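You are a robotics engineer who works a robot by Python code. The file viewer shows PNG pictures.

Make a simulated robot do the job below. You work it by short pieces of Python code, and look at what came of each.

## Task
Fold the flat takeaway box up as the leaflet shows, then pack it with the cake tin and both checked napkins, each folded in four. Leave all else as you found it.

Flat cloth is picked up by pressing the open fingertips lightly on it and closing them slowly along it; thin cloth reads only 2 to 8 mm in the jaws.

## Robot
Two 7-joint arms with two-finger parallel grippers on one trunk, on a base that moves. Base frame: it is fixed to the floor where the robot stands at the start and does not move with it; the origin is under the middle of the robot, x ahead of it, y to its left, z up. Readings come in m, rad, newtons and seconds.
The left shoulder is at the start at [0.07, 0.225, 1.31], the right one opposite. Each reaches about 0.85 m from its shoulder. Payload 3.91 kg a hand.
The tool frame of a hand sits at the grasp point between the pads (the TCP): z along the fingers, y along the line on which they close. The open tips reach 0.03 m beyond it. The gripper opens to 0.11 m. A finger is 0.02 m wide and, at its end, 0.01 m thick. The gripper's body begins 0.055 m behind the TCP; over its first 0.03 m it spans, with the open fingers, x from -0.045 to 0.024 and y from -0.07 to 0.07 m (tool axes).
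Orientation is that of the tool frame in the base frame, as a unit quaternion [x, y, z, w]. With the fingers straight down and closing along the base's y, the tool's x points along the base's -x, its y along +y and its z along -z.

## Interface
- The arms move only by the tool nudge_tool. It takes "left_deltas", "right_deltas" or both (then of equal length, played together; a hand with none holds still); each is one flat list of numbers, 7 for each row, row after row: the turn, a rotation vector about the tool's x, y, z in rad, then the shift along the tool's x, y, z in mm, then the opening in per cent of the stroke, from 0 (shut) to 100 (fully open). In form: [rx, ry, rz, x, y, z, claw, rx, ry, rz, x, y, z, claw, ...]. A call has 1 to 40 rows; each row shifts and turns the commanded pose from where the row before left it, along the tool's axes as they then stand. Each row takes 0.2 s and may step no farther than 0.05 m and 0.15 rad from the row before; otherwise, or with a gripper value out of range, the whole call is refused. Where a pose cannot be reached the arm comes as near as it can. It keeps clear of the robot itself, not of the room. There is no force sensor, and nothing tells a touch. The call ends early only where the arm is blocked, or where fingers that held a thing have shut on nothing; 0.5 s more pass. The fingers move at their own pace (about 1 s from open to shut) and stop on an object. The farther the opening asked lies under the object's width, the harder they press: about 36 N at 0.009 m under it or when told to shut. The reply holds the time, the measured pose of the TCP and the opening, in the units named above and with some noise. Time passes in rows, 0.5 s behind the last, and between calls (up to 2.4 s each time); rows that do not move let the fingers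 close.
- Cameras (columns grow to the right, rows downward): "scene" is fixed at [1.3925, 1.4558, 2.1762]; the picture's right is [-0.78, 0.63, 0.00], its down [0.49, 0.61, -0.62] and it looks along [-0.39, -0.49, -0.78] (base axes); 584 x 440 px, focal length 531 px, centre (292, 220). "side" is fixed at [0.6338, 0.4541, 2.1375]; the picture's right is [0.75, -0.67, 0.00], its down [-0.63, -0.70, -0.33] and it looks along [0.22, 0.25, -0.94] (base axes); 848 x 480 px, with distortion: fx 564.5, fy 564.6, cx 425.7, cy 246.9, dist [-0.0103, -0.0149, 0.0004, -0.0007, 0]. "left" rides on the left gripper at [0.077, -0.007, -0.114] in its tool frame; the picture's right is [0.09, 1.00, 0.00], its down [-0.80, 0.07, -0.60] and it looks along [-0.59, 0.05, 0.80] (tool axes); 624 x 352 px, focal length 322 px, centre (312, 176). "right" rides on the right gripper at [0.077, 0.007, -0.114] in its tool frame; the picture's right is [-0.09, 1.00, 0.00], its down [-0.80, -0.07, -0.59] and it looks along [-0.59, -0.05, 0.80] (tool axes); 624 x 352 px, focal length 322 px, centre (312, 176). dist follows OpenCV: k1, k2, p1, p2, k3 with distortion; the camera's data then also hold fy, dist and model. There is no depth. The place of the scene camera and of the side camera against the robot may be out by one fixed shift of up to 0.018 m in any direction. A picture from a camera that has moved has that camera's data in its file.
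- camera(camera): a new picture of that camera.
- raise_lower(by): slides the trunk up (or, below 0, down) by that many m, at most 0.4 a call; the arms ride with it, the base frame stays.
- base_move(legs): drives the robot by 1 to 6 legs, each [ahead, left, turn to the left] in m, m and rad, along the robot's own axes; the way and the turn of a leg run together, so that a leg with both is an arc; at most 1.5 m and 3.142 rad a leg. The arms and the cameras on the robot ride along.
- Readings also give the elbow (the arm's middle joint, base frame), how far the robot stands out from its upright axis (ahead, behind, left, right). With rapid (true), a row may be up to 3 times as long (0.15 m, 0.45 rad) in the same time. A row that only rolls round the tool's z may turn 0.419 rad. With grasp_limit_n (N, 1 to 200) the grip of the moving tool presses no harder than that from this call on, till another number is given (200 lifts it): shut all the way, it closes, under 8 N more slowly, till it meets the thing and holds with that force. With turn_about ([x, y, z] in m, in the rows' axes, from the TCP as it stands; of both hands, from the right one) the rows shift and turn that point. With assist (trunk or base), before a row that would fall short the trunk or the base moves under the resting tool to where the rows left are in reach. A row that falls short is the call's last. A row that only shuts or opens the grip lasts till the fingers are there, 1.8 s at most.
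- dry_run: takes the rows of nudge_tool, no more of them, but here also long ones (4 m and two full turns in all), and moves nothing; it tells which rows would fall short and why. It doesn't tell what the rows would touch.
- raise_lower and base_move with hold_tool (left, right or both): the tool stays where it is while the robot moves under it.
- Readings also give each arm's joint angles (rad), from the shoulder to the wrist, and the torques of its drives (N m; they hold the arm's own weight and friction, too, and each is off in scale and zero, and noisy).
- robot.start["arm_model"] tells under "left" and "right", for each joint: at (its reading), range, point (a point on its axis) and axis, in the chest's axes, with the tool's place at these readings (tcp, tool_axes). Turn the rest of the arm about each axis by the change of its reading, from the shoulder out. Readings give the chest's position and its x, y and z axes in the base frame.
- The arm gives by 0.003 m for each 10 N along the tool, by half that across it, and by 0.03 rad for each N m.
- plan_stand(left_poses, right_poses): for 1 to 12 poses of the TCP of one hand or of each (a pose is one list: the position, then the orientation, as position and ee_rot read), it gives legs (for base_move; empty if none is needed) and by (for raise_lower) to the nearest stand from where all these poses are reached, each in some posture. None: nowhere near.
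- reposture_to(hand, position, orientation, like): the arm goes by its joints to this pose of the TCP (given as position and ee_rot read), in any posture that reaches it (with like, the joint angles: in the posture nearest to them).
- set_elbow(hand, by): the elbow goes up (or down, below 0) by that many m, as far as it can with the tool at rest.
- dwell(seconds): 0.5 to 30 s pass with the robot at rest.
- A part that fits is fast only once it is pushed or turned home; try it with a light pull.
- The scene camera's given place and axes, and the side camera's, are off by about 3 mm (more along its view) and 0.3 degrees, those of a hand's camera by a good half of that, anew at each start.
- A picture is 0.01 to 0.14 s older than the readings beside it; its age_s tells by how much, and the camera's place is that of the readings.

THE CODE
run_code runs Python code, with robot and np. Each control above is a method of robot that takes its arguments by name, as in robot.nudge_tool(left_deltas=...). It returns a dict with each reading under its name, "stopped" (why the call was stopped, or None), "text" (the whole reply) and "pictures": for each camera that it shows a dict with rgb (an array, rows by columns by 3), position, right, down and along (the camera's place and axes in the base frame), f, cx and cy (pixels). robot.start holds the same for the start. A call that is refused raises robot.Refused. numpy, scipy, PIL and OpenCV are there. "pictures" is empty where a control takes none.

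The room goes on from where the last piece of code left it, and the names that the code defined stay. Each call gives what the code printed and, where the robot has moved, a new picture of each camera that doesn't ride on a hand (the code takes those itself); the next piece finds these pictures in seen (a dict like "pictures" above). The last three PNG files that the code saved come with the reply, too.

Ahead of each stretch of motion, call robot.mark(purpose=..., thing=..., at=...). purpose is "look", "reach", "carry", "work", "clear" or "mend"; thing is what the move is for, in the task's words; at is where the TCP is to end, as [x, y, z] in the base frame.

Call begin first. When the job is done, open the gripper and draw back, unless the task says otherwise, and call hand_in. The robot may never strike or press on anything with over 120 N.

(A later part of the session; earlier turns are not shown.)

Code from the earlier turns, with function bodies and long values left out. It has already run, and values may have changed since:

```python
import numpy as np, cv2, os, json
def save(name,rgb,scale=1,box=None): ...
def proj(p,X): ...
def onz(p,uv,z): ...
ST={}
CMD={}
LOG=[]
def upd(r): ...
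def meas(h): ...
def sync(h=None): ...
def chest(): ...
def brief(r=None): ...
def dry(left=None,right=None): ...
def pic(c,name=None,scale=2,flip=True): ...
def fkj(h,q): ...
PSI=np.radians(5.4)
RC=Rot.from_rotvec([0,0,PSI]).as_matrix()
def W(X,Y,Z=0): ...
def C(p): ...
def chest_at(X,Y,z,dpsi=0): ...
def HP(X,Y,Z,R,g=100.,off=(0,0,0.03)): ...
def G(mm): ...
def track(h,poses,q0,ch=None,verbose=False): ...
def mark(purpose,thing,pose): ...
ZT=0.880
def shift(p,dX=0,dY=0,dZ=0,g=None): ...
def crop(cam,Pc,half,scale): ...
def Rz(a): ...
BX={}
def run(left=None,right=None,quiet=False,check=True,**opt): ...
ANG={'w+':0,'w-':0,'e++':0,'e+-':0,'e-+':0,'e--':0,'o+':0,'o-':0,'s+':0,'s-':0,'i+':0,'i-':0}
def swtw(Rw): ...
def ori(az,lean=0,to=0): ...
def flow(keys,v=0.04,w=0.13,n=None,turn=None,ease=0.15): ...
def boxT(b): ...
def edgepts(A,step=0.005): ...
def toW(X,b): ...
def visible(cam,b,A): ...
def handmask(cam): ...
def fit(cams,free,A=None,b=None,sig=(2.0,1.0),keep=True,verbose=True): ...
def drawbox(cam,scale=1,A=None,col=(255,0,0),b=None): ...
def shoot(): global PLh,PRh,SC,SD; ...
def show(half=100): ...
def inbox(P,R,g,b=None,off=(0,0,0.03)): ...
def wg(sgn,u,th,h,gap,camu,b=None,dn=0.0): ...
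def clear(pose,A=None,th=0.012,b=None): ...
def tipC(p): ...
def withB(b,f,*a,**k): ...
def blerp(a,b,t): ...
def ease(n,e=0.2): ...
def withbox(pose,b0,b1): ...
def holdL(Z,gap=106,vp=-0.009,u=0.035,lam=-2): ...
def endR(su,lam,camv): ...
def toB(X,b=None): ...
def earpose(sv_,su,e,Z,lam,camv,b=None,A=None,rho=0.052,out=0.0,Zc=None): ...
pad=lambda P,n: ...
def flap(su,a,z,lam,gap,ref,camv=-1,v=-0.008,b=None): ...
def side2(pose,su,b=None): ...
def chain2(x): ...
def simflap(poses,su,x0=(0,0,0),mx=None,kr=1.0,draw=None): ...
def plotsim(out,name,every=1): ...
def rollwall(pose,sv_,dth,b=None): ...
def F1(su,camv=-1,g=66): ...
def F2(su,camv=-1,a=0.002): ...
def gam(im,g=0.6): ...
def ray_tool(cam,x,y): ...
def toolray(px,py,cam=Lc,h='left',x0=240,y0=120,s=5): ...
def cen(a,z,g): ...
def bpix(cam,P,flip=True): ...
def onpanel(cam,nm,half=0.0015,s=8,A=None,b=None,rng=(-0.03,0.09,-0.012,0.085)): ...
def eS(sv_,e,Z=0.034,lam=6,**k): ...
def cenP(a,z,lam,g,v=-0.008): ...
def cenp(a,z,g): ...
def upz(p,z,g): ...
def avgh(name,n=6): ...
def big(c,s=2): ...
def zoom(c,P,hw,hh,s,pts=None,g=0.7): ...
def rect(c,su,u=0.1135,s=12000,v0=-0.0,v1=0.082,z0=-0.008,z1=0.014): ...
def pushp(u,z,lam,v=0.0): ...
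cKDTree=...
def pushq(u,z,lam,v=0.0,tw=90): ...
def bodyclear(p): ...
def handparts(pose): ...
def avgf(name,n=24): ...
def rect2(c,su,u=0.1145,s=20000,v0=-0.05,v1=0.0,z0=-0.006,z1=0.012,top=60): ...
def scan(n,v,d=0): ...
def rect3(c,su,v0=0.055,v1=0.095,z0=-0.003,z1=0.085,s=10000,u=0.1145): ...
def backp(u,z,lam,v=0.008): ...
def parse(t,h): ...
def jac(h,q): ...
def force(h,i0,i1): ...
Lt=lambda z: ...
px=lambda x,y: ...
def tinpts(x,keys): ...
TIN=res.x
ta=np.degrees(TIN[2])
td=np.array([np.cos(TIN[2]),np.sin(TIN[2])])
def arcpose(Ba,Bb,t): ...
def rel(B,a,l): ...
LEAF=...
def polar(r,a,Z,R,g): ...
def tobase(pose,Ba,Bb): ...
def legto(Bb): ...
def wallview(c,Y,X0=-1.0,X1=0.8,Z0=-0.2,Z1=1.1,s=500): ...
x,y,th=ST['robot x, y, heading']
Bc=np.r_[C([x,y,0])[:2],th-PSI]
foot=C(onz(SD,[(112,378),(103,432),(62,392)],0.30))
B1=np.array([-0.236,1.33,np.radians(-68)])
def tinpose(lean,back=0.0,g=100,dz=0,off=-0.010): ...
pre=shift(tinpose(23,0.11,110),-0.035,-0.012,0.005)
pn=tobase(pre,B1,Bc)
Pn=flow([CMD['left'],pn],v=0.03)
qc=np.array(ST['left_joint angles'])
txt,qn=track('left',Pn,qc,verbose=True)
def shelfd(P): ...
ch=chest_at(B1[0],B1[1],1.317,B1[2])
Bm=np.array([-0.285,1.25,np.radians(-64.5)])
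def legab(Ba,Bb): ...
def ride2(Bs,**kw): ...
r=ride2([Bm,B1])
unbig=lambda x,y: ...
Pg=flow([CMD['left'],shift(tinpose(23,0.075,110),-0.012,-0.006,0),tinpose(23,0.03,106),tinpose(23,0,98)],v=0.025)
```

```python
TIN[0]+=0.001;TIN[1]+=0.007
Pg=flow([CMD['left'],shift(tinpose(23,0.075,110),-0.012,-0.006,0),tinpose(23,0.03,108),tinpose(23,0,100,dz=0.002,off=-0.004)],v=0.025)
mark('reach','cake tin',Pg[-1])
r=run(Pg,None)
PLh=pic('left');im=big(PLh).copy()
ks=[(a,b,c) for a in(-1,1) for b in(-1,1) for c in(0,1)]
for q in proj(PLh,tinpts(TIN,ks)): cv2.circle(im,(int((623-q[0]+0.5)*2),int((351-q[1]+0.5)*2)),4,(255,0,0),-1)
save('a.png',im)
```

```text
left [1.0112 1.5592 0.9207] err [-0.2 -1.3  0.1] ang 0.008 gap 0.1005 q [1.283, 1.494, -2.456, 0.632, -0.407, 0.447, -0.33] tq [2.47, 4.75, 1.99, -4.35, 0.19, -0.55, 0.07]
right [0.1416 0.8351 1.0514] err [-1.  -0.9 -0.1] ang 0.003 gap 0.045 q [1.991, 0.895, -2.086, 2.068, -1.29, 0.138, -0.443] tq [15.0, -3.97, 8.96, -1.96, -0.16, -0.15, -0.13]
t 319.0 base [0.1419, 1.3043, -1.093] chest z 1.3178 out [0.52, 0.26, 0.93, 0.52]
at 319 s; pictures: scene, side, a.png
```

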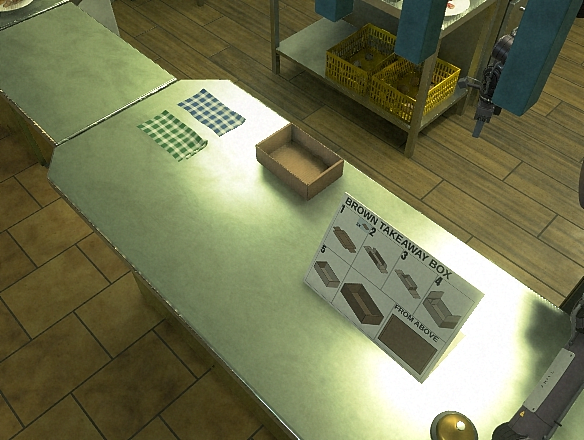

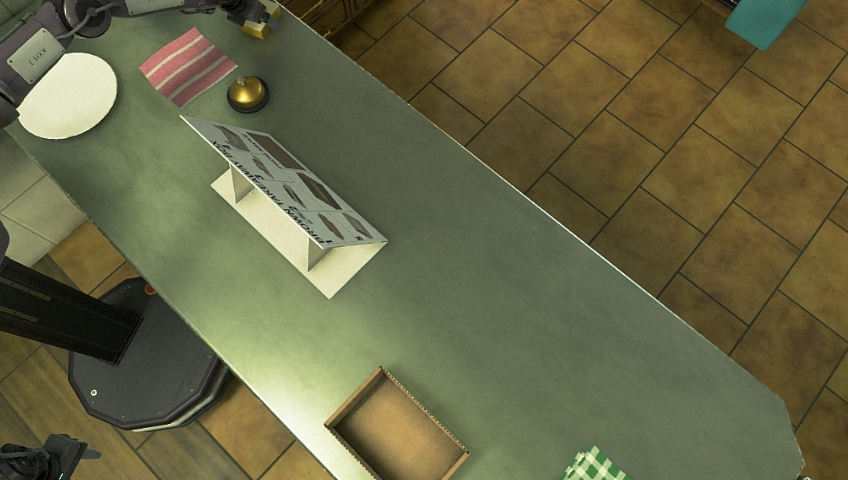

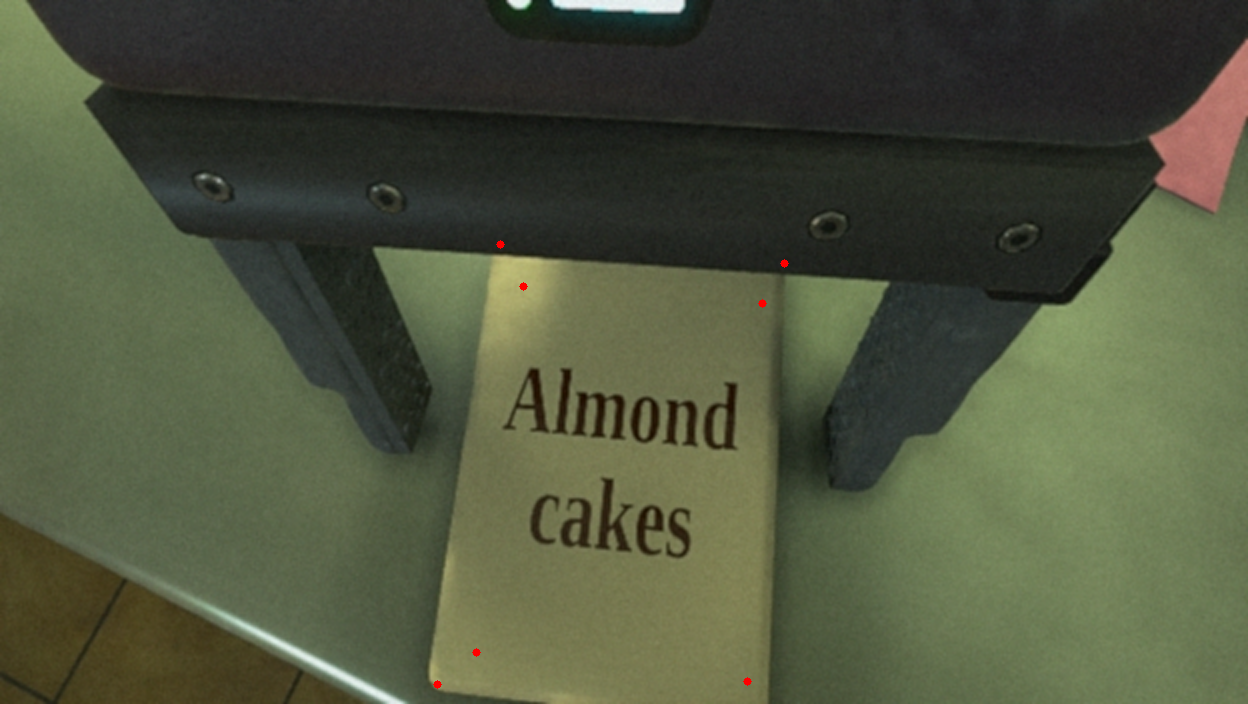

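```python
g0=tinpose(23,0,100,dz=0.0,off=-0.004);gg=lambda p,g:(p[0],p[1],G(g))
Pc=[gg(g0,85),gg(g0,74),gg(g0,67),gg(g0,62),gg(g0,62)]
GR=gg(g0,62)
Pl=flow([GR,shift(GR,-0.008,-0.002,0.04),shift(GR,-0.06,-0.018,0.105),shift(GR,-0.125,-0.035,0.135)],v=0.03)
print(dry(Pc+Pl,None))
mark('carry','cake tin',Pl[-1])
r=run(Pc+Pl,None)
PLh=pic('left');save('a.png',big(PLh));print(ST['left_elbow'],C(np.array(ST['left_elbow'])))
```

```text
every row is in reach
left [0.8895 1.5132 1.0542] err [-0.7 -0.7  0.6] ang 0.005 gap 0.0695 q [1.424, 2.15, -1.588, 1.536, -1.183, -0.232, -0.675] tq [-1.7, 1.99, 7.73, -0.41, 0.63, -0.42, 0.06]
right [0.1419 0.835  1.0512] err [-0.7 -1.  -0.3] ang 0.004 gap 0.045 q [1.988, 0.892, -2.086, 2.065, -1.286, 0.136, -0.445] tq [15.63, -3.72, 8.73, -1.96, -0.15, -0.28, -0.13]
t 323.3 base [0.1419, 1.3043, -1.093] chest z 1.3191 out [0.52, 0.26, 0.8, 0.52]
[0.539, 1.597, 1.34] [0.18712677 1.58643045 0.46      ]
at 323 s; pictures: scene, side, a.png
```

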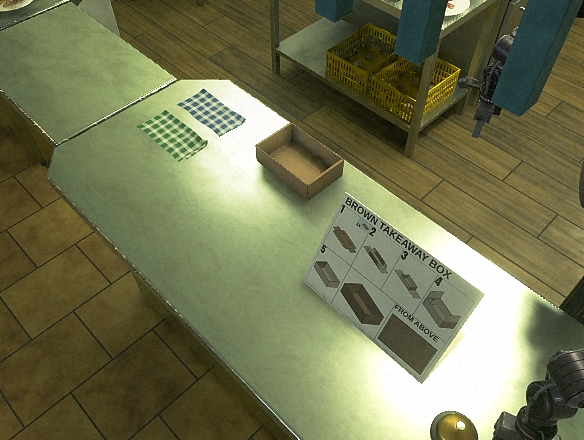

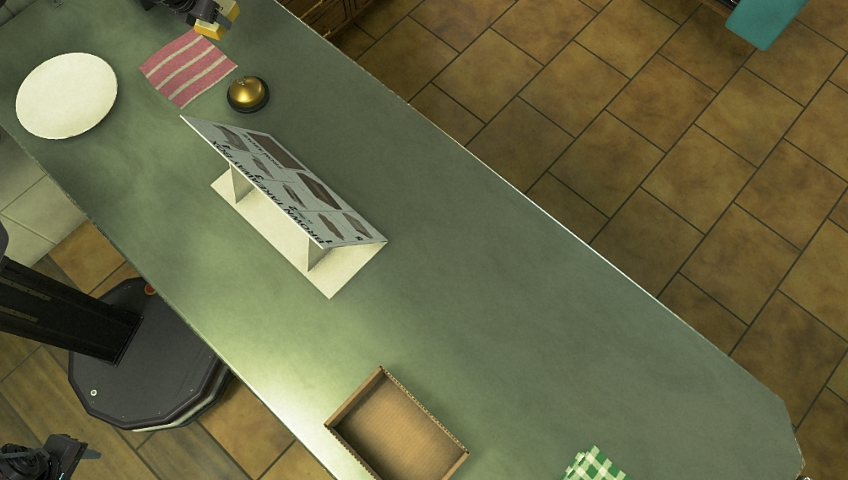

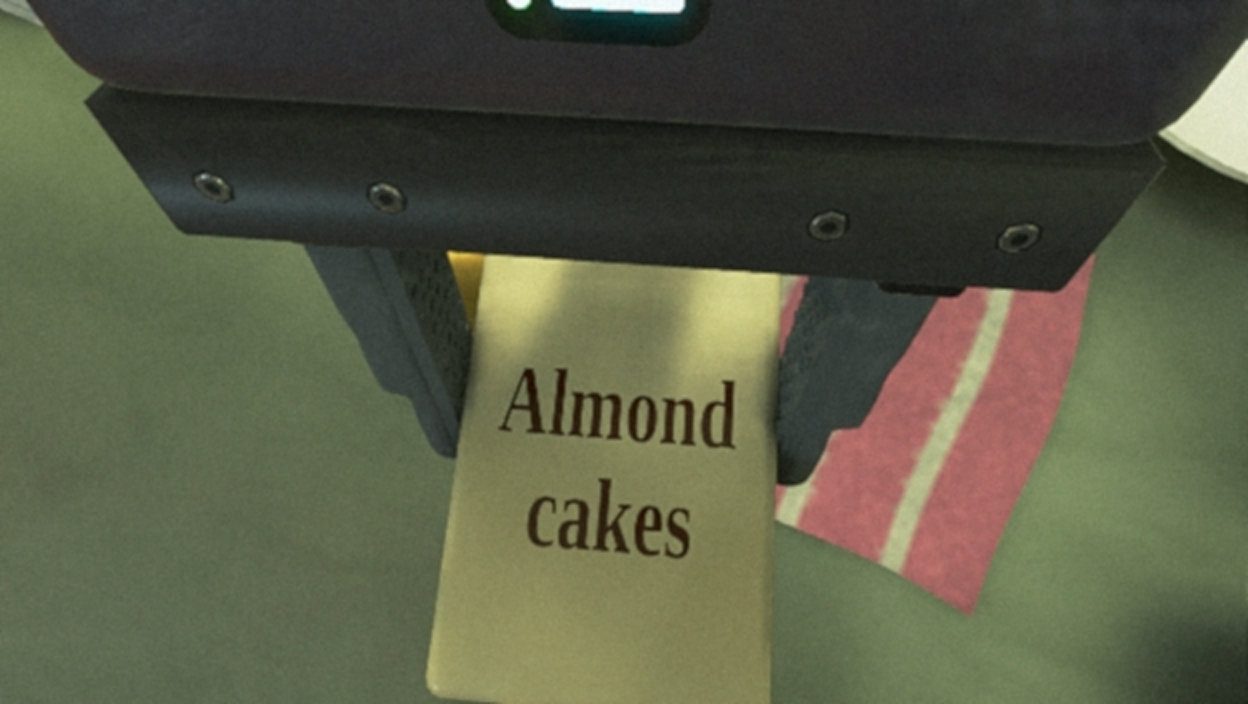

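```python
x,y,th=ST['robot x, y, heading'];Bc=np.r_[C([x,y,0])[:2],th-PSI];B2=np.array([-0.255,0.40,0.0])
cp,cR=chest();armL=C(fkj('left',np.array(ST['left_joint angles']))[3]@cR.T+cp);armL=np.concatenate([np.linspace(a,b,6) for a,b in zip(armL[1:],armL[2:])])
armR=C(fkj('right',np.array(ST['right_joint angles']))[3]@cR.T+cp)
tinloc=(tinpts(TIN,ks)-GR[0])@GR[1]
def tinC(p): return C(p[0]+tinloc@p[1].T)
HX=np.r_[np.concatenate(list(handparts(CMD['left']).values()))[::7],tinC(CMD['left'])];LT_=cKDTree(LEAF)
def mv(P,Ba,Bb): return (P-[Ba[0],Ba[1],0])@Rz(Bb[2]-Ba[2]).T+[Bb[0],Bb[1],0]
def evalpath(Bs,verbose=False):
    Ba=Bc;m=[9,9,9,9,9]
    for Bb in Bs:
        for t in np.linspace(0.05,1,14):
            B=arcpose(Ba,Bb,t);A_=mv(armL,Bc,B);H_=mv(HX,Bc,B)
            d=[shelfd(A_).min()-0.05,min(LT_.query(H_)[0].min(),LT_.query(A_)[0].min()-0.05),np.linalg.norm(H_-[0.487,1.346,0.07],axis=1).min()+0.02,-0.236-B[0]+0.07,mv(armR,Bc,B)[:,0].min()+0.9]
            m=np.minimum(m,d)
        Ba=Bb
    if verbose: print(m.round(3))
    return m.min()
print(evalpath([B2],True))
bestp=[]
for X in (-0.30,-0.34,-0.38,-0.42,-0.46):
  for Y in (1.0,1.06,1.12,1.18):
    for a in (-62,-54,-46,-38):
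        Bv=np.array([X,Y,np.radians(a)]);bestp.append((evalpath([Bv,B2]),X,Y,a))
bestp.sort(reverse=True);print(np.round(bestp[:8],3))
```

```text
[0.011 0.132 0.127 0.089 0.342]
0.011021305767115075
[[ 5.10e-02 -3.00e-01  1.18e+00 -6.20e+01]
 [ 5.00e-02 -3.00e-01  1.06e+00 -5.40e+01]
 [ 4.00e-02 -3.40e-01  1.06e+00 -5.40e+01]
 [ 3.70e-02 -3.40e-01  1.18e+00 -6.20e+01]
 [ 3.70e-02 -3.00e-01  1.00e+00 -4.60e+01]
 [ 3.50e-02 -3.00e-01  1.12e+00 -5.40e+01]
 [ 3.10e-02 -3.80e-01  1.06e+00 -5.40e+01]
 [ 3.00e-02 -4.20e-01  1.12e+00 -6.20e+01]]
at 323 s; pictures: none, as the robot has not moved
```

```python
for v in([-0.30,1.18,-62],[-0.30,1.06,-54],[-0.33,1.10,-57],[-0.32,1.08,-55],[-0.30,1.13,-58]):
    print(v,end=' ');evalpath([np.array([v[0],v[1],np.radians(v[2])]),B2],True)
p2=tobase(CMD['left'],Bc,B2);print(tipC(p2))
# tin pose in the box: long side across, near the left end
def tinplace(u,v,dz,g=62,b=None):
    Rb,t=boxT(dict(BX,**(b or {})));c=Rb@np.array([v,u,0])+t;az=np.degrees((b or BX)['yaw'])+180
    R=ori(az,23,az+180);d=np.array([np.cos(np.radians(az)),np.sin(np.radians(az)),0])
    P=c+d*(-0.004)+[0,0,0.011+0.0033+dz];return HP(*P,R,G(g))
uT=-0.0545
K=[p2,HP(0.075,0.93,0.14,ori(62,23,242),G(62)),HP(0.135,0.72,0.125,ori(25,23,205),G(62)),shift(tinplace(uT,-0.008,0.098),0,0.012,0),tinplace(uT,-0.008,0.06),tinplace(uT,-0.008,0.0)]
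Pp=flow(K,v=0.04);ch=chest_at(B2[0],B2[1],1.319,0)
print(len(Pp),track('left',Pp,ST['left_joint angles'],ch)[0])
for p in Pp[-7:]: print(tipC(p),clear((p[0],p[1],G(70)),th=0.012),'| tin',toB(tinC(p)).min(0).round(3),toB(tinC(p)).max(0).round(3))
print(min(LT_.query(np.r_[np.concatenate(list(handparts(p).values())),tinC(p)])[0].min() for p in Pp))
print(clear(tinplace(uT,-0.008,0,76),th=0.012))
```

```text
[-0.3, 1.18, -62] [0.051 0.075 0.099 0.073 0.325]
[-0.3, 1.06, -54] [0.05  0.053 0.097 0.075 0.345]
[-0.33, 1.1, -57] [0.044 0.058 0.098 0.076 0.332]
[-0.32, 1.08, -55] [0.044 0.06  0.102 0.075 0.342]
[-0.3, 1.13, -58] [0.049 0.071 0.103 0.074 0.344]
[ -96. 1173.  146.]
24 margin 0.02 at 14 [0.99, 1.44, -1.12, 2.36, -1.44, -0.53, -0.22] err 0.0000 elbow>0.38
[145. 612. 120.]  | tin [-0.058 -0.166  0.109] [ 0.049 -0.085  0.14 ]
[147. 576. 117.]  | tin [-0.057 -0.126  0.106] [ 0.044 -0.053  0.137]
[147. 553. 112.]  | tin [-0.057 -0.101  0.101] [ 0.042 -0.032  0.132]
[147. 541.  77.]  | tin [-0.057 -0.089  0.066] [ 0.041 -0.02   0.096]
[147. 541.  46.] f-:e+- 9 f-:e-- 9 f-:s- 7 f-:i- 7 | tin [-0.057 -0.089  0.035] [ 0.041 -0.02   0.066]
[147. 541.  25.] f-:e+- 9 f-:e-- 9 f-:s- 7 f-:i- 7 | tin [-0.057 -0.089  0.014] [ 0.041 -0.02   0.045]
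[147. 541.  14.] f+:table 10 f+:base 7 f-:table 10 f-:base 7 f-:e+- 9 f-:e-- 9 f-:s- 7 f-:i- 7 body:w+ 8 body:e+- 7 body:o- 11 body:s- 4 body:i- 4 | tin [-0.057 -0.089  0.003] [ 0.041 -0.02   0.034]
0.12450970238256173
f+:table 10 f+:base 7 f-:table 10 f-:base 7 f-:e+- 6 f-:e-- 6 f-:o- 11 f-:s- 4 f-:i- 4 body:w+ 8 body:e+- 7 body:o- 11 body:s- 4 body:i- 4
at 323 s; pictures: none, as the robot has not moved
```

```python
B2=np.array([-0.275,0.40,0.0]);Bv=np.array([-0.30,1.18,np.radians(-62)]);evalpath([Bv,B2],True)
mark('carry','cake tin',tinplace(uT,-0.008,0))
gL=CMD['left'][2]
r=ride2([Bv,B2]);brief(r);print(tipC(CMD['left']),tipC(CMD['right']),CMD['left'][2],gL)
shoot();save('a.png',np.concatenate([PLh['rgb'][::-1,::-1],PRh['rgb'][::-1,::-1]],1))
fit([SC,SD],['X','Y','yaw'],keep=True)
```

```text
[0.051 0.078 0.099 0.073 0.325]
base C [-0.2776  0.3981] heading -0.0 None
left [0.2787 1.1441 1.0533] err [0. 0. 0.] ang 0.000 gap 0.0695 q [1.424, 2.15, -1.59, 1.534, -1.182, -0.23, -0.677] tq [-1.65, 1.79, 7.68, -0.11, 0.66, -0.56, 0.1]
right [0.6252 0.196  1.0519] err [0. 0. 0.] ang 0.000 gap 0.045 q [1.988, 0.892, -2.086, 2.065, -1.286, 0.136, -0.443] tq [14.92, -2.88, 8.21, -2.23, -0.14, -0.3, -0.19]
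t 328.9 base [0.1882, 0.3702, 0.094] chest z 1.3191 out [0.52, 0.26, 0.81, 0.52]
[-114. 1172.  146.] [141. 183. 142.] 56.36363636363636 56.36363636363636
{'X': 142.7, 'Y': 486.1, 'yaw': -180.9}
at 329 s; pictures: scene, side, a.png
```

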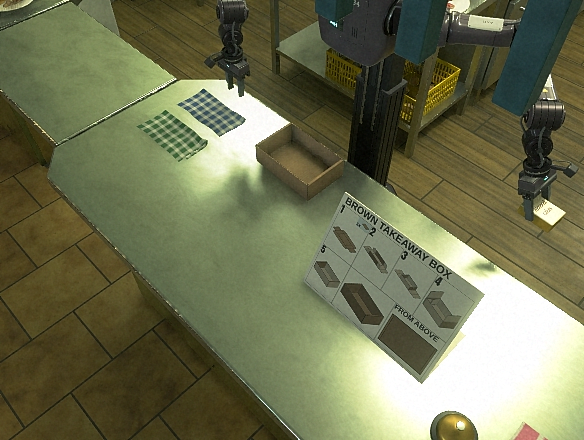

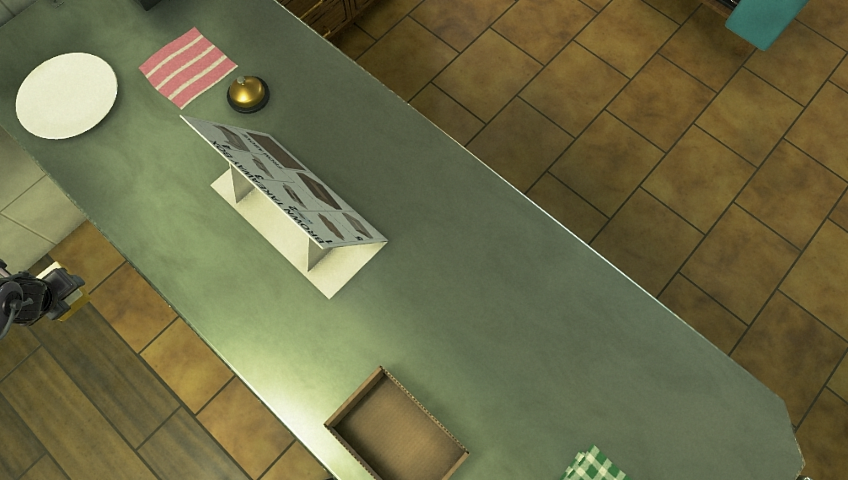

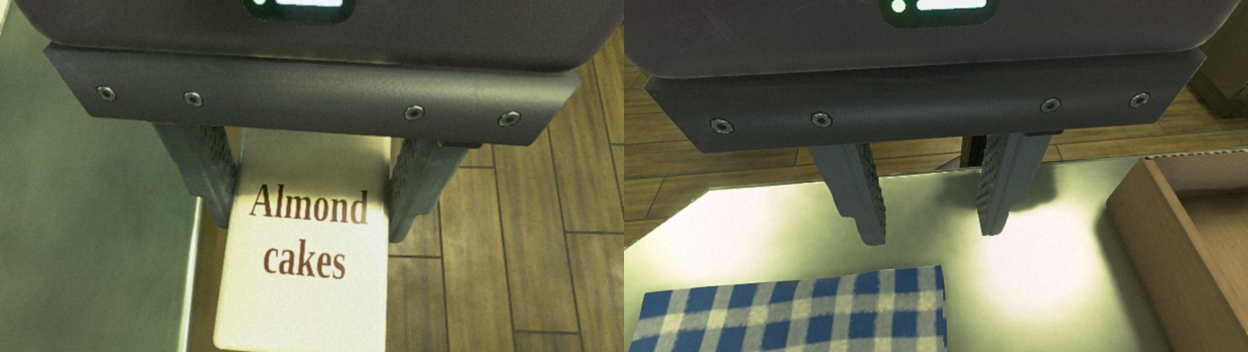

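```python
ANG.update({'w+':89.5,'w-':89.5})
A_,bH=fit([PRh],['X','Y'],keep=False)
save('a.png',drawbox(PRh,2)[::-1,::-1])
K=[CMD['left'],HP(0.065,0.93,0.135,ori(62,23,242),G(62)),HP(0.135,0.72,0.118,ori(25,23,205),G(62)),shift(tinplace(uT,-0.008,0.094),0,0.010,0),tinplace(uT,-0.008,0.06),tinplace(uT,-0.008,0.0)]
Pp=flow(K,v=0.04)
print(len(Pp),dry(Pp,None))
for p in Pp[-9:]: print(tipC(p),clear((p[0],p[1],G(70)),th=0.012),'| tin',toB(tinC(p)).min(0).round(3),toB(tinC(p)).max(0).round(3))
```

```text
{'X': 137.2, 'Y': 489.7}
24 every row is in reach
[138. 701. 117.]  | tin [-0.054 -0.267  0.106] [ 0.064 -0.165  0.137]
[142. 658. 116.]  | tin [-0.057 -0.219  0.104] [ 0.057 -0.126  0.136]
[145. 615. 114.]  | tin [-0.058 -0.17   0.103] [ 0.05  -0.088  0.134]
[147. 577. 112.]  | tin [-0.058 -0.128  0.101] [ 0.044 -0.055  0.132]
[148. 552. 109.]  | tin [-0.057 -0.101  0.098] [ 0.042 -0.032  0.128]
[148. 541.  77.]  | tin [-0.057 -0.089  0.066] [ 0.041 -0.02   0.097]
[148. 541.  46.] f-:e+- 9 f-:e-- 9 f-:s- 7 f-:i- 7 | tin [-0.057 -0.089  0.035] [ 0.041 -0.02   0.066]
[148. 541.  25.] f-:e+- 9 f-:e-- 9 f-:s- 7 f-:i- 7 | tin [-0.057 -0.089  0.014] [ 0.041 -0.02   0.045]
[148. 541.  14.] f+:table 10 f+:base 7 f-:table 10 f-:base 7 f-:e+- 9 f-:e-- 9 f-:s- 7 f-:i- 7 body:w+ 7 body:e+- 7 body:o- 11 body:s- 4 body:i- 4 | tin [-0.057 -0.089  0.003] [ 0.041 -0.02   0.034]
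at 329 s; pictures: scene, side, a.png
```

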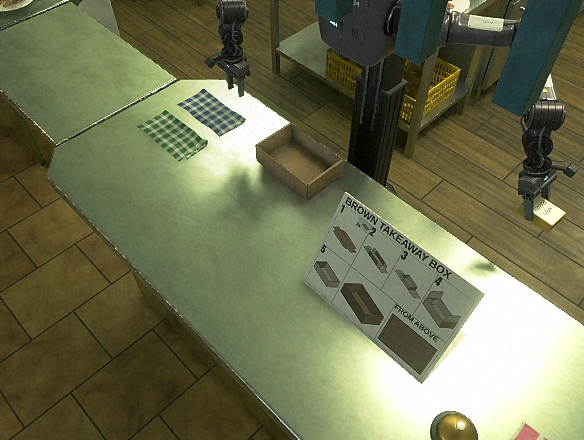

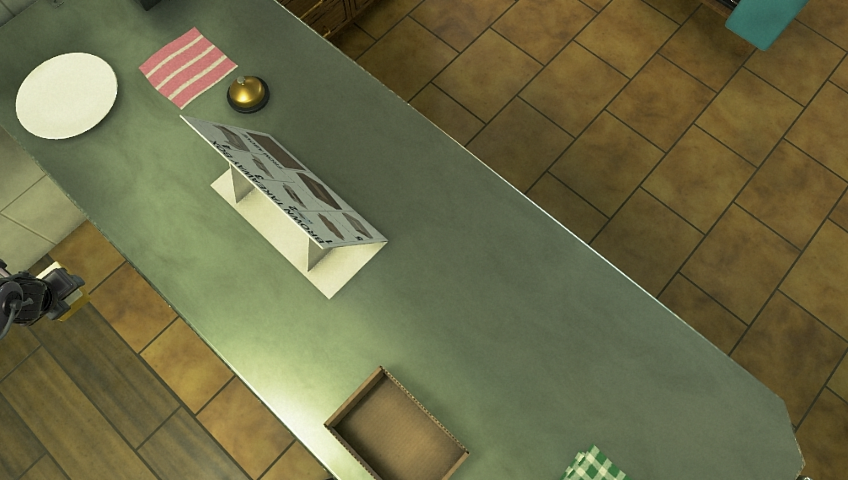

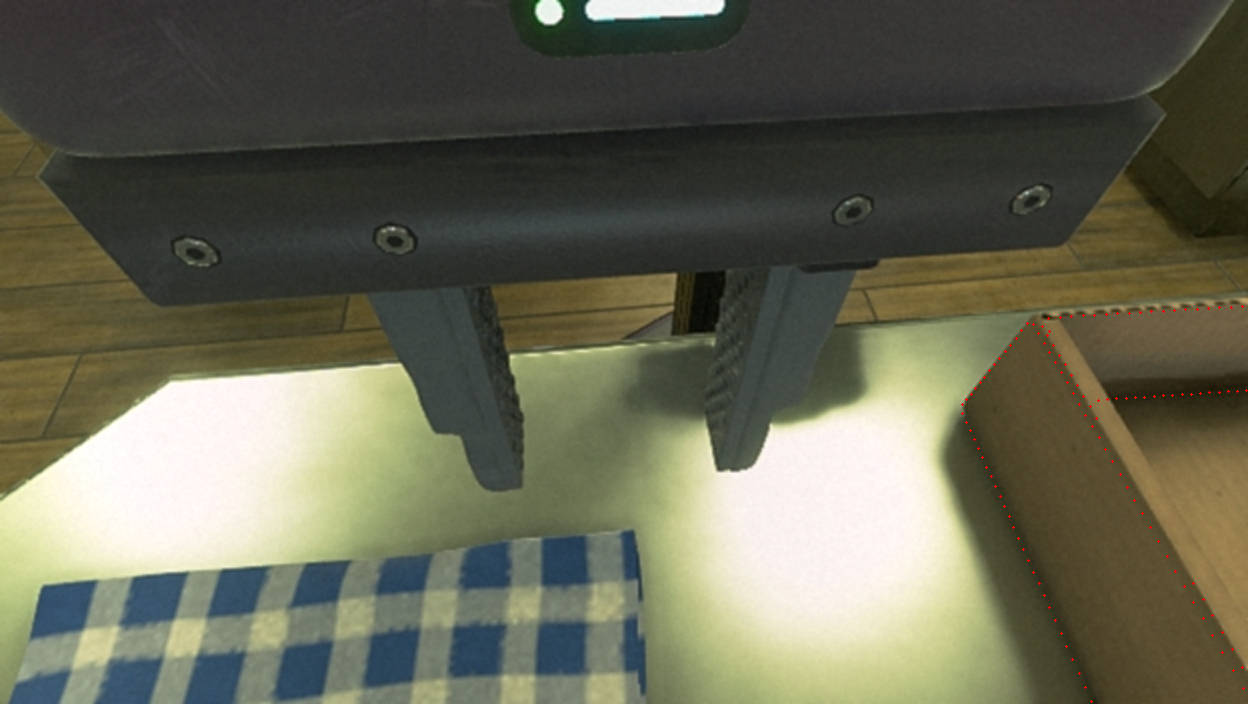

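```python
K=[CMD['left'],HP(0.065,0.93,0.135,ori(62,23,242),G(62)),HP(0.135,0.72,0.120,ori(25,23,205),G(62)),shift(tinplace(uT,-0.008,0.097),0,0.008,0),tinplace(uT,-0.008,0.075)]
Pp=flow(K,v=0.04)+[tinplace(uT,-0.008,d) for d in (0.056,0.036,0.019,0.008,0.002,-0.001)]
mark('carry','cake tin',Pp[-1])
r=run(Pp,None)
shoot();save('a.png',big(PLh));save('b.png',crop(SC,(0.142,0.486,0.03),70,8))
```

```text
left [0.5877 0.5487 0.9224] err [ 1.3 -2.4  1.5] ang 0.002 gap 0.0695 q [1.459, 0.74, -2.009, 2.096, -1.011, -0.709, -0.353] tq [8.76, -0.36, 4.91, 1.51, 0.29, -0.36, 0.03]
right [0.626  0.1933 1.0513] err [ 0.8 -2.7 -0.6] ang 0.005 gap 0.045 q [1.991, 0.894, -2.082, 2.073, -1.29, 0.138, -0.436] tq [15.04, -3.51, 8.61, -2.03, -0.2, -0.23, -0.14]
t 334.7 base [0.1882, 0.3701, 0.094] chest z 1.3183 out [0.52, 0.26, 0.49, 0.52]
at 335 s; pictures: scene, side, a.png, b.png
```

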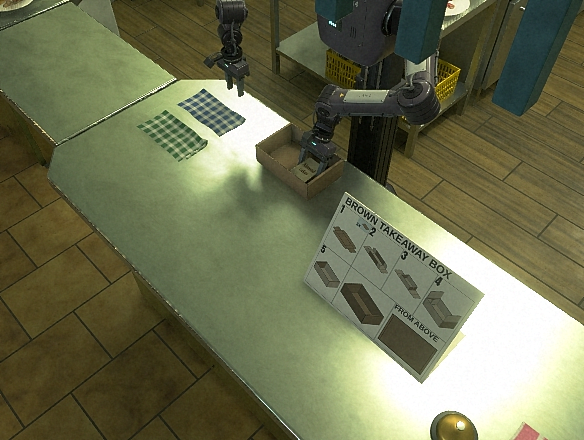

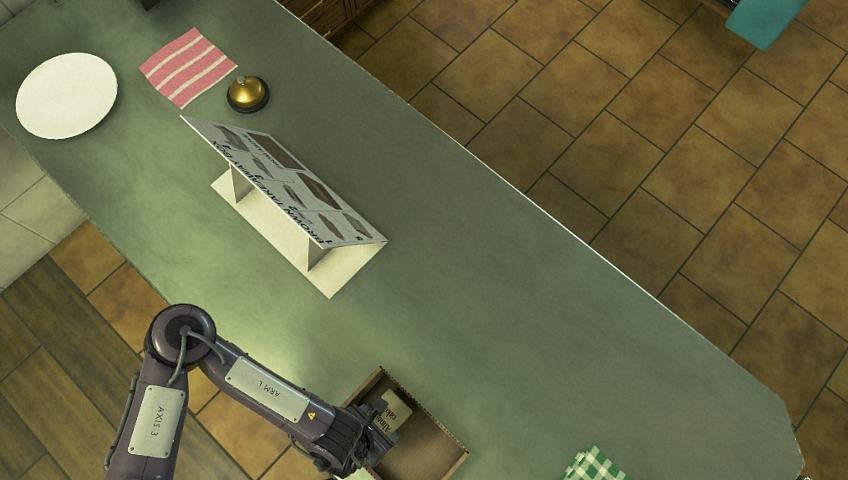

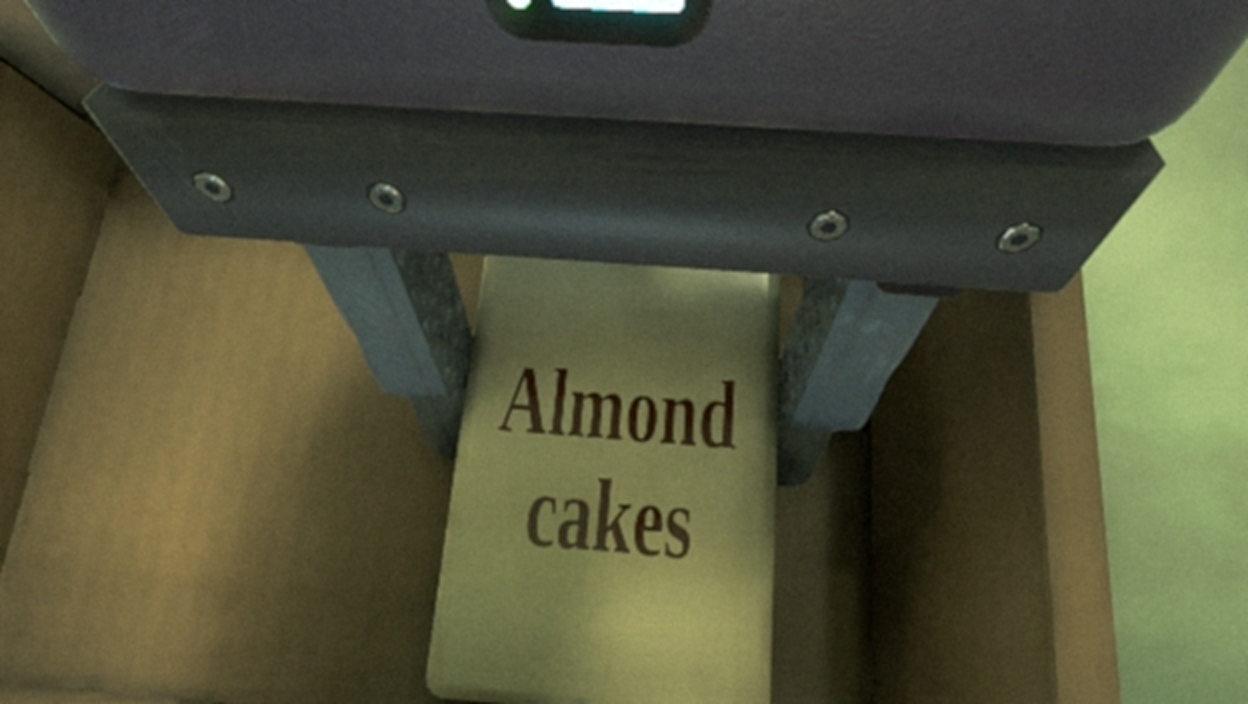

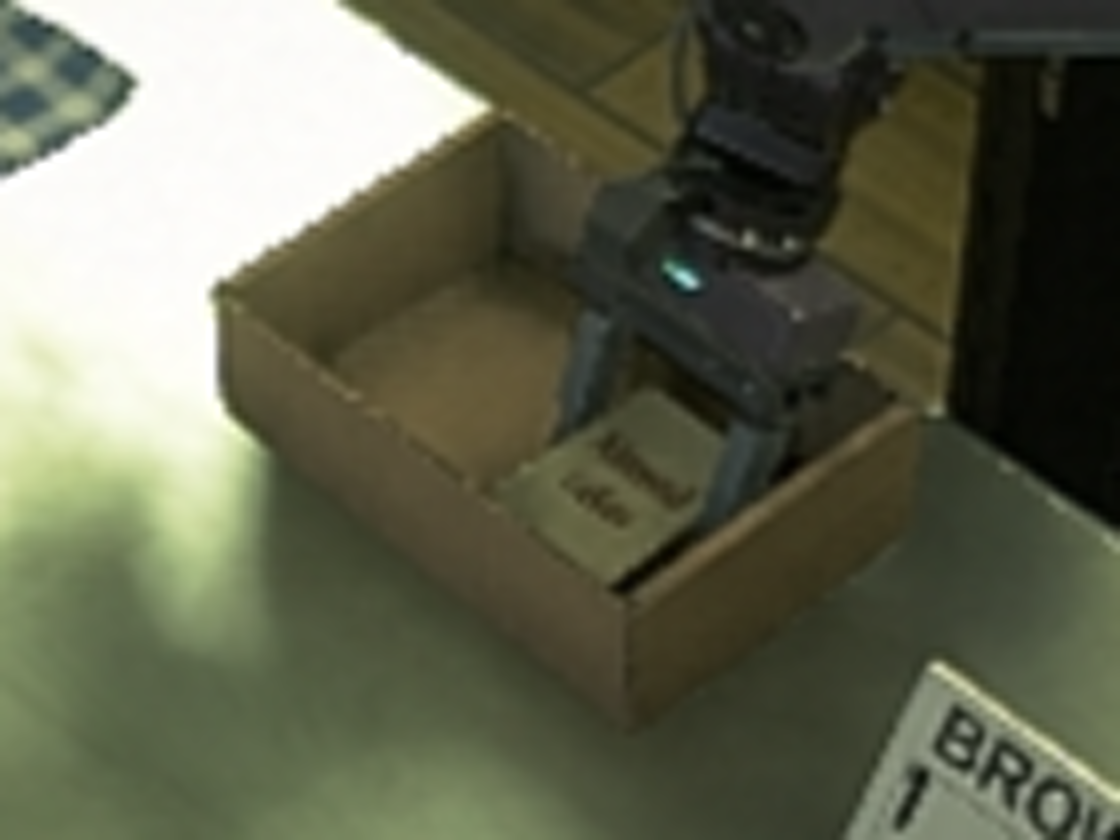

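```python
for h in CMD: CMD[h]=(CMD[h][0]+[0.0009,-0.0026,0],CMD[h][1],CMD[h][2])
print('wall/tin',toB(C(onz(PLh,[unbig(1037,400),unbig(1052,650)],ZT+0.0749))).round(4),toB(C(onz(PLh,[unbig(778,450),unbig(458,450),unbig(428,695)],ZT+0.034))).round(4))
def ortho(c,X0,X1,Y0,Y1,Z=0.003,s=2200,grid=0.05):
    X=np.arange(X1,X0,-1/s);Y=np.arange(Y1,Y0,-1/s);YY,XX=np.meshgrid(Y,X)
    P=np.c_[XX.ravel(),YY.ravel(),np.full(XX.size,Z)]@RC.T+W(0,0,0);q=proj(c,P).astype(np.float32)
    im=cv2.remap(c['rgb'].astype(np.uint8),q[:,0].reshape(XX.shape),q[:,1].reshape(XX.shape),cv2.INTER_CUBIC).copy()
    for x in np.arange(np.ceil(X0/grid)*grid,X1,grid):
        cv2.putText(im,'%.2f'%x,(2,int((X1-x)*s)+4),0,0.45,(255,0,0))
        for y in np.arange(np.ceil(Y0/grid)*grid,Y1,grid): cv2.drawMarker(im,(int((Y1-y)*s),int((X1-x)*s)),(255,0,0),0,7)
    for y in np.arange(np.ceil(Y0/grid)*grid,Y1,grid): cv2.putText(im,'%.2f'%y,(int((Y1-y)*s)-16,14),0,0.45,(255,0,0))
    return im
save('a.png',ortho(SC,0.07,0.46,-0.11,0.24,s=2600))
save('b.png',ortho(PRh,0.07,0.26,-0.11,0.24,s=2600))
```

```text
wall/tin [[ 0.0022 -0.1194  0.0749]
 [-0.0346 -0.1192  0.0749]] [[-0.0049 -0.0871  0.034 ]
 [-0.0106 -0.0162  0.034 ]
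 [-0.0607 -0.0171  0.034 ]]
at 335 s; pictures: a.png, b.png
```

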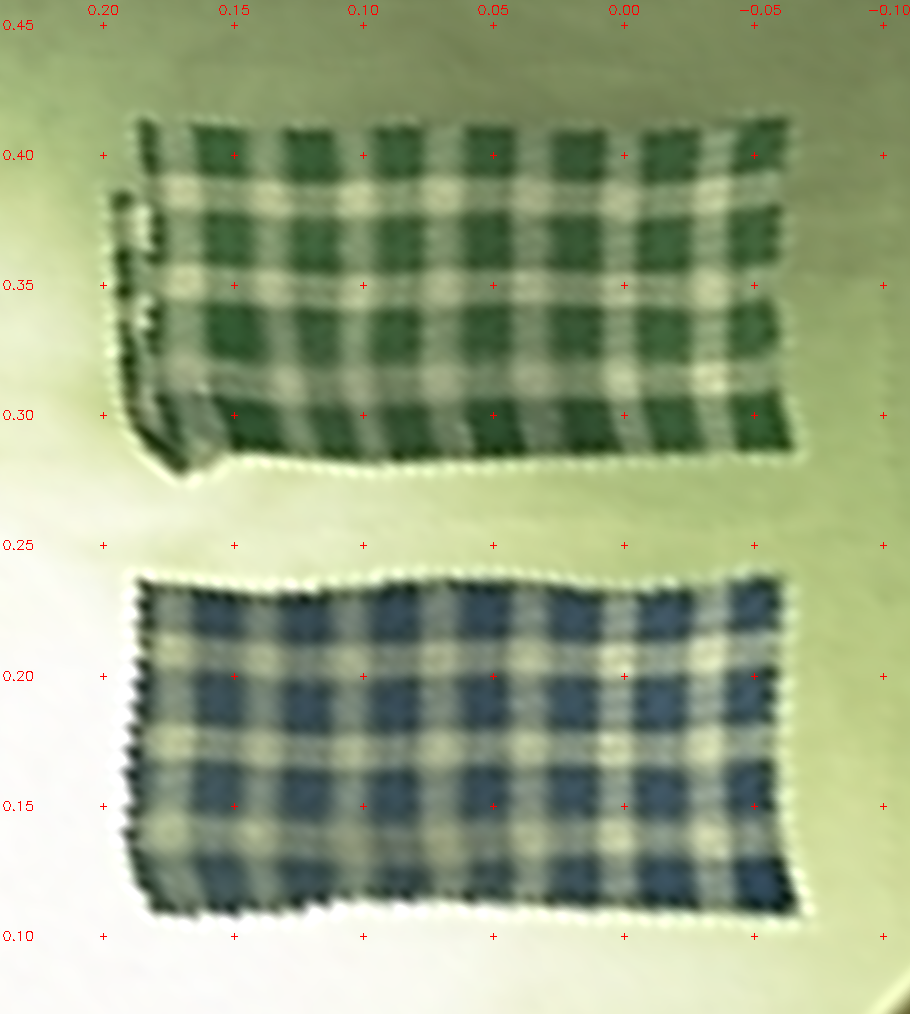

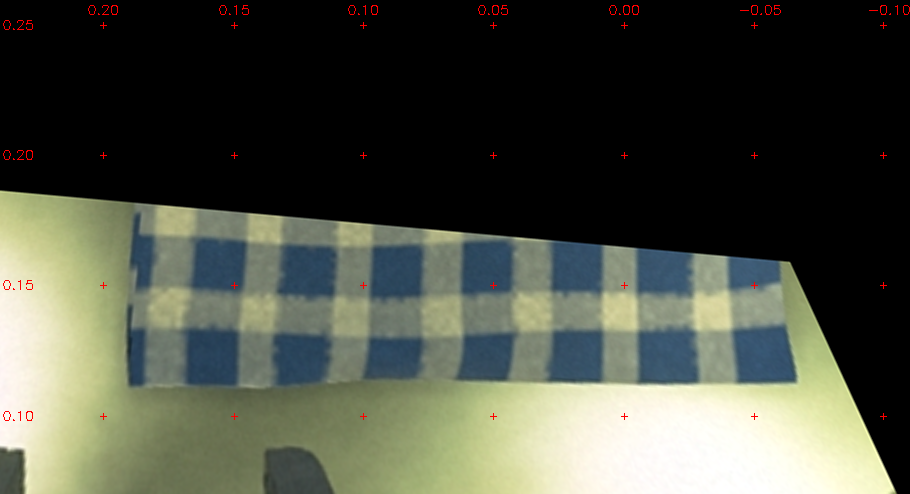

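```python
A_,bH=fit([PLh,PRh],['X','Y','yaw'],keep=False)
BXs=dict(BX);BX.update(bH)
save('a.png',drawbox(PLh,2)[::-1,::-1]);save('b.png',drawbox(PRh,2)[::-1,::-1])
print(toB(C(onz(PLh,[unbig(1037,400),unbig(1052,650),unbig(1095,400),unbig(1115,650)],ZT+0.0749))).round(4),toB(C(onz(PLh,[unbig(107,190),unbig(8,560),unbig(872,600)],ZT+0.004))).round(4))
```

```text
{'X': 136.3, 'Y': 488.7, 'yaw': -179.6}
[[-0.0068 -0.1168  0.0749]
 [-0.0435 -0.1158  0.0749]
 [-0.0063 -0.1258  0.0749]
 [-0.0429 -0.1247  0.0749]] [[ 0.0568  0.1132  0.004 ]
 [-0.0512  0.1131  0.004 ]
 [-0.0465 -0.1138  0.004 ]]
at 335 s; pictures: a.png, b.png
```

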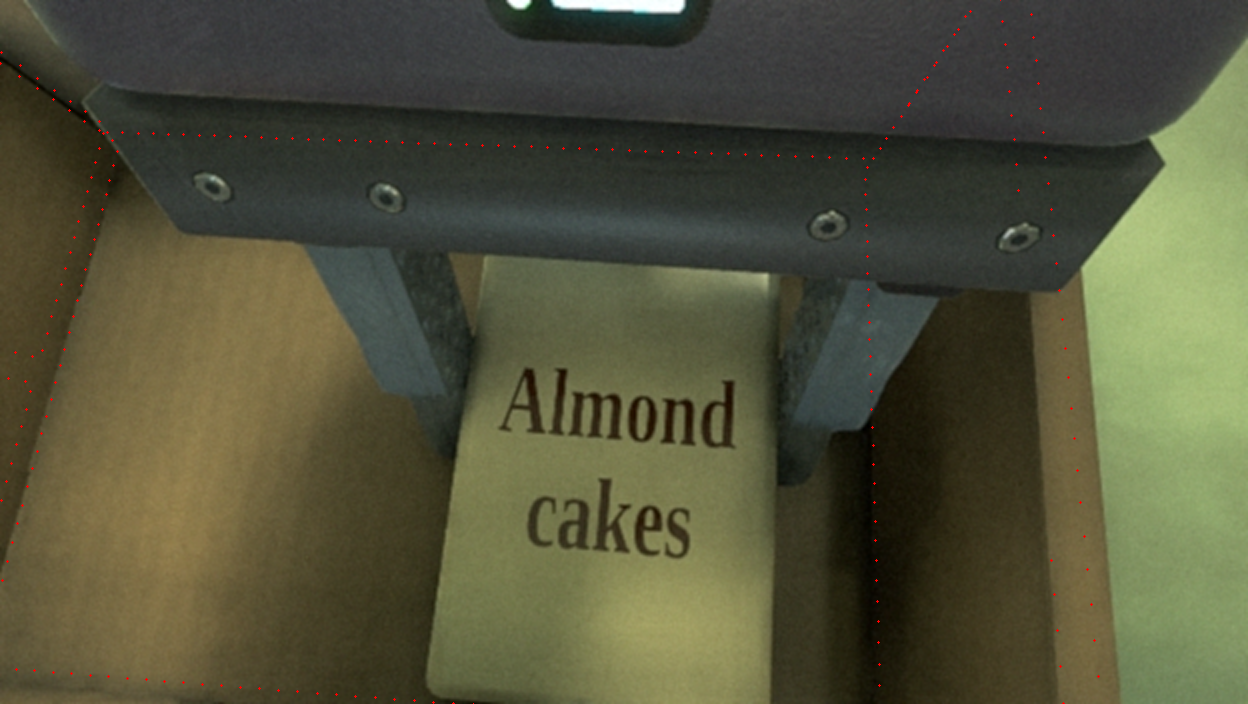

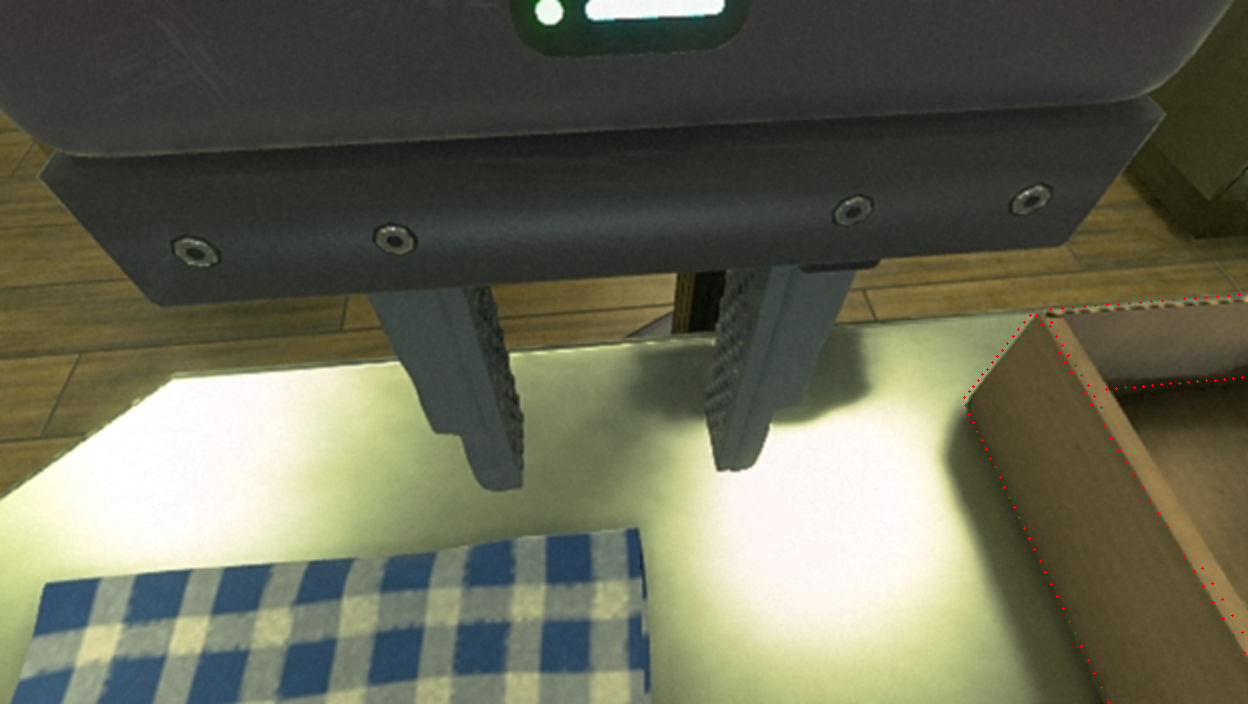

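```python
BX['X']=0.139;BX['yaw']=np.radians(-179.8)
L0=CMD['left'];sL=lambda dy,dz,g,dx=0:shift(L0,dx,dy,dz,G(g))
PL=[sL(0.001,0.0035,62),sL(0.005,0.004,62),sL(0.0065,0.001,62),sL(0.0065,0.0,66),sL(0.0065,0.0005,74),sL(0.0062,0.001,76),sL(0.006,0.004,76)]
PL+=flow([PL[-1],sL(0.005,0.035,76,-0.004),sL(0.005,0.085,76,-0.012),HP(0.11,0.64,0.135,ori(8,18,188),G(76)),HP(0.085,0.80,0.14,ori(20,14,200),G(76))],v=0.04)
NB=(0.174,0.0635)
pinch=lambda c,Z,g,az=0:HP(c[0],c[1],Z,ori(az),G(g))
PR=flow([CMD['right'],HP(0.166,0.085,0.065,ori(0),G(45)),pinch(NB,0.016,45)],v=0.022)+[pinch(NB,0.006,45),pinch(NB,0.001,45),pinch(NB,-0.002,45)]
print(len(PL),len(PR))
n=max(len(PL),len(PR));PR=[CMD['right']]*(n-len(PR))+PR
mark('clear','cake tin',PL[-1])
r=run(PL[:7],PR[:7],quiet=True) if False else None
print(dry(PL,PR))
```

```text
19 14
every row is in reach
at 335 s; pictures: scene, side
```

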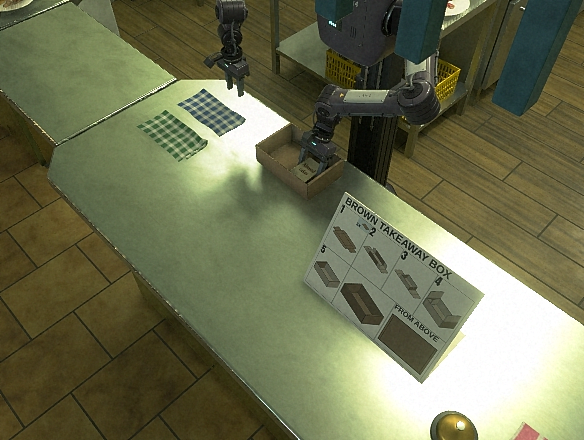

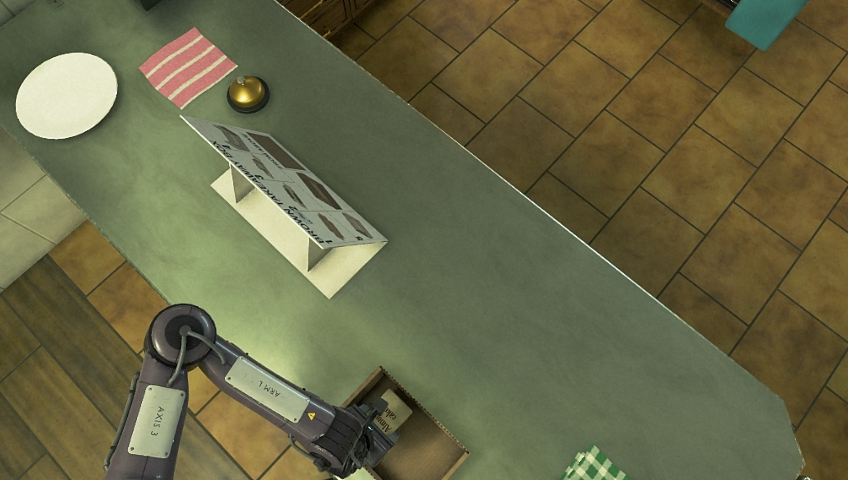

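```python
mark('carry','cake tin',PL[3])
r=run(PL[:6],None,quiet=True)
mark('reach','blue checked napkin',PR[-1])
PR2=PR[-14:];PL2=PL[6:]
r=run(PL2,PR2)
shoot();save('a.png',big(PRh));save('b.png',crop(SC,(0.142,0.486,0.03),70,8))
p,R=meas('right');print(C(p+R[:,2]*0.03).round(4))
```

```text
left [0.5061 0.8025 1.0488] err [ 1.3  1.2 -0.3] ang 0.004 gap 0.0765 q [1.848, 1.719, -1.871, 2.264, -1.419, -0.239, -0.691] tq [3.69, -3.88, 5.92, 0.24, 0.4, -0.16, 0.11]
right [0.6695 0.0815 0.9113] err [0.2 1.9 3.3] ang 0.002 gap 0.045 q [1.627, 1.019, -2.14, 1.681, -1.047, -0.024, -0.925] tq [12.58, -2.0, 6.25, -1.03, 0.26, -0.49, -0.14]
t 340.3 base [0.1882, 0.3701, 0.094] chest z 1.3202 out [0.55, 0.26, 0.59, 0.55]
[0.1744 0.0654 0.0013]
at 340 s; pictures: scene, side, a.png, b.png
```

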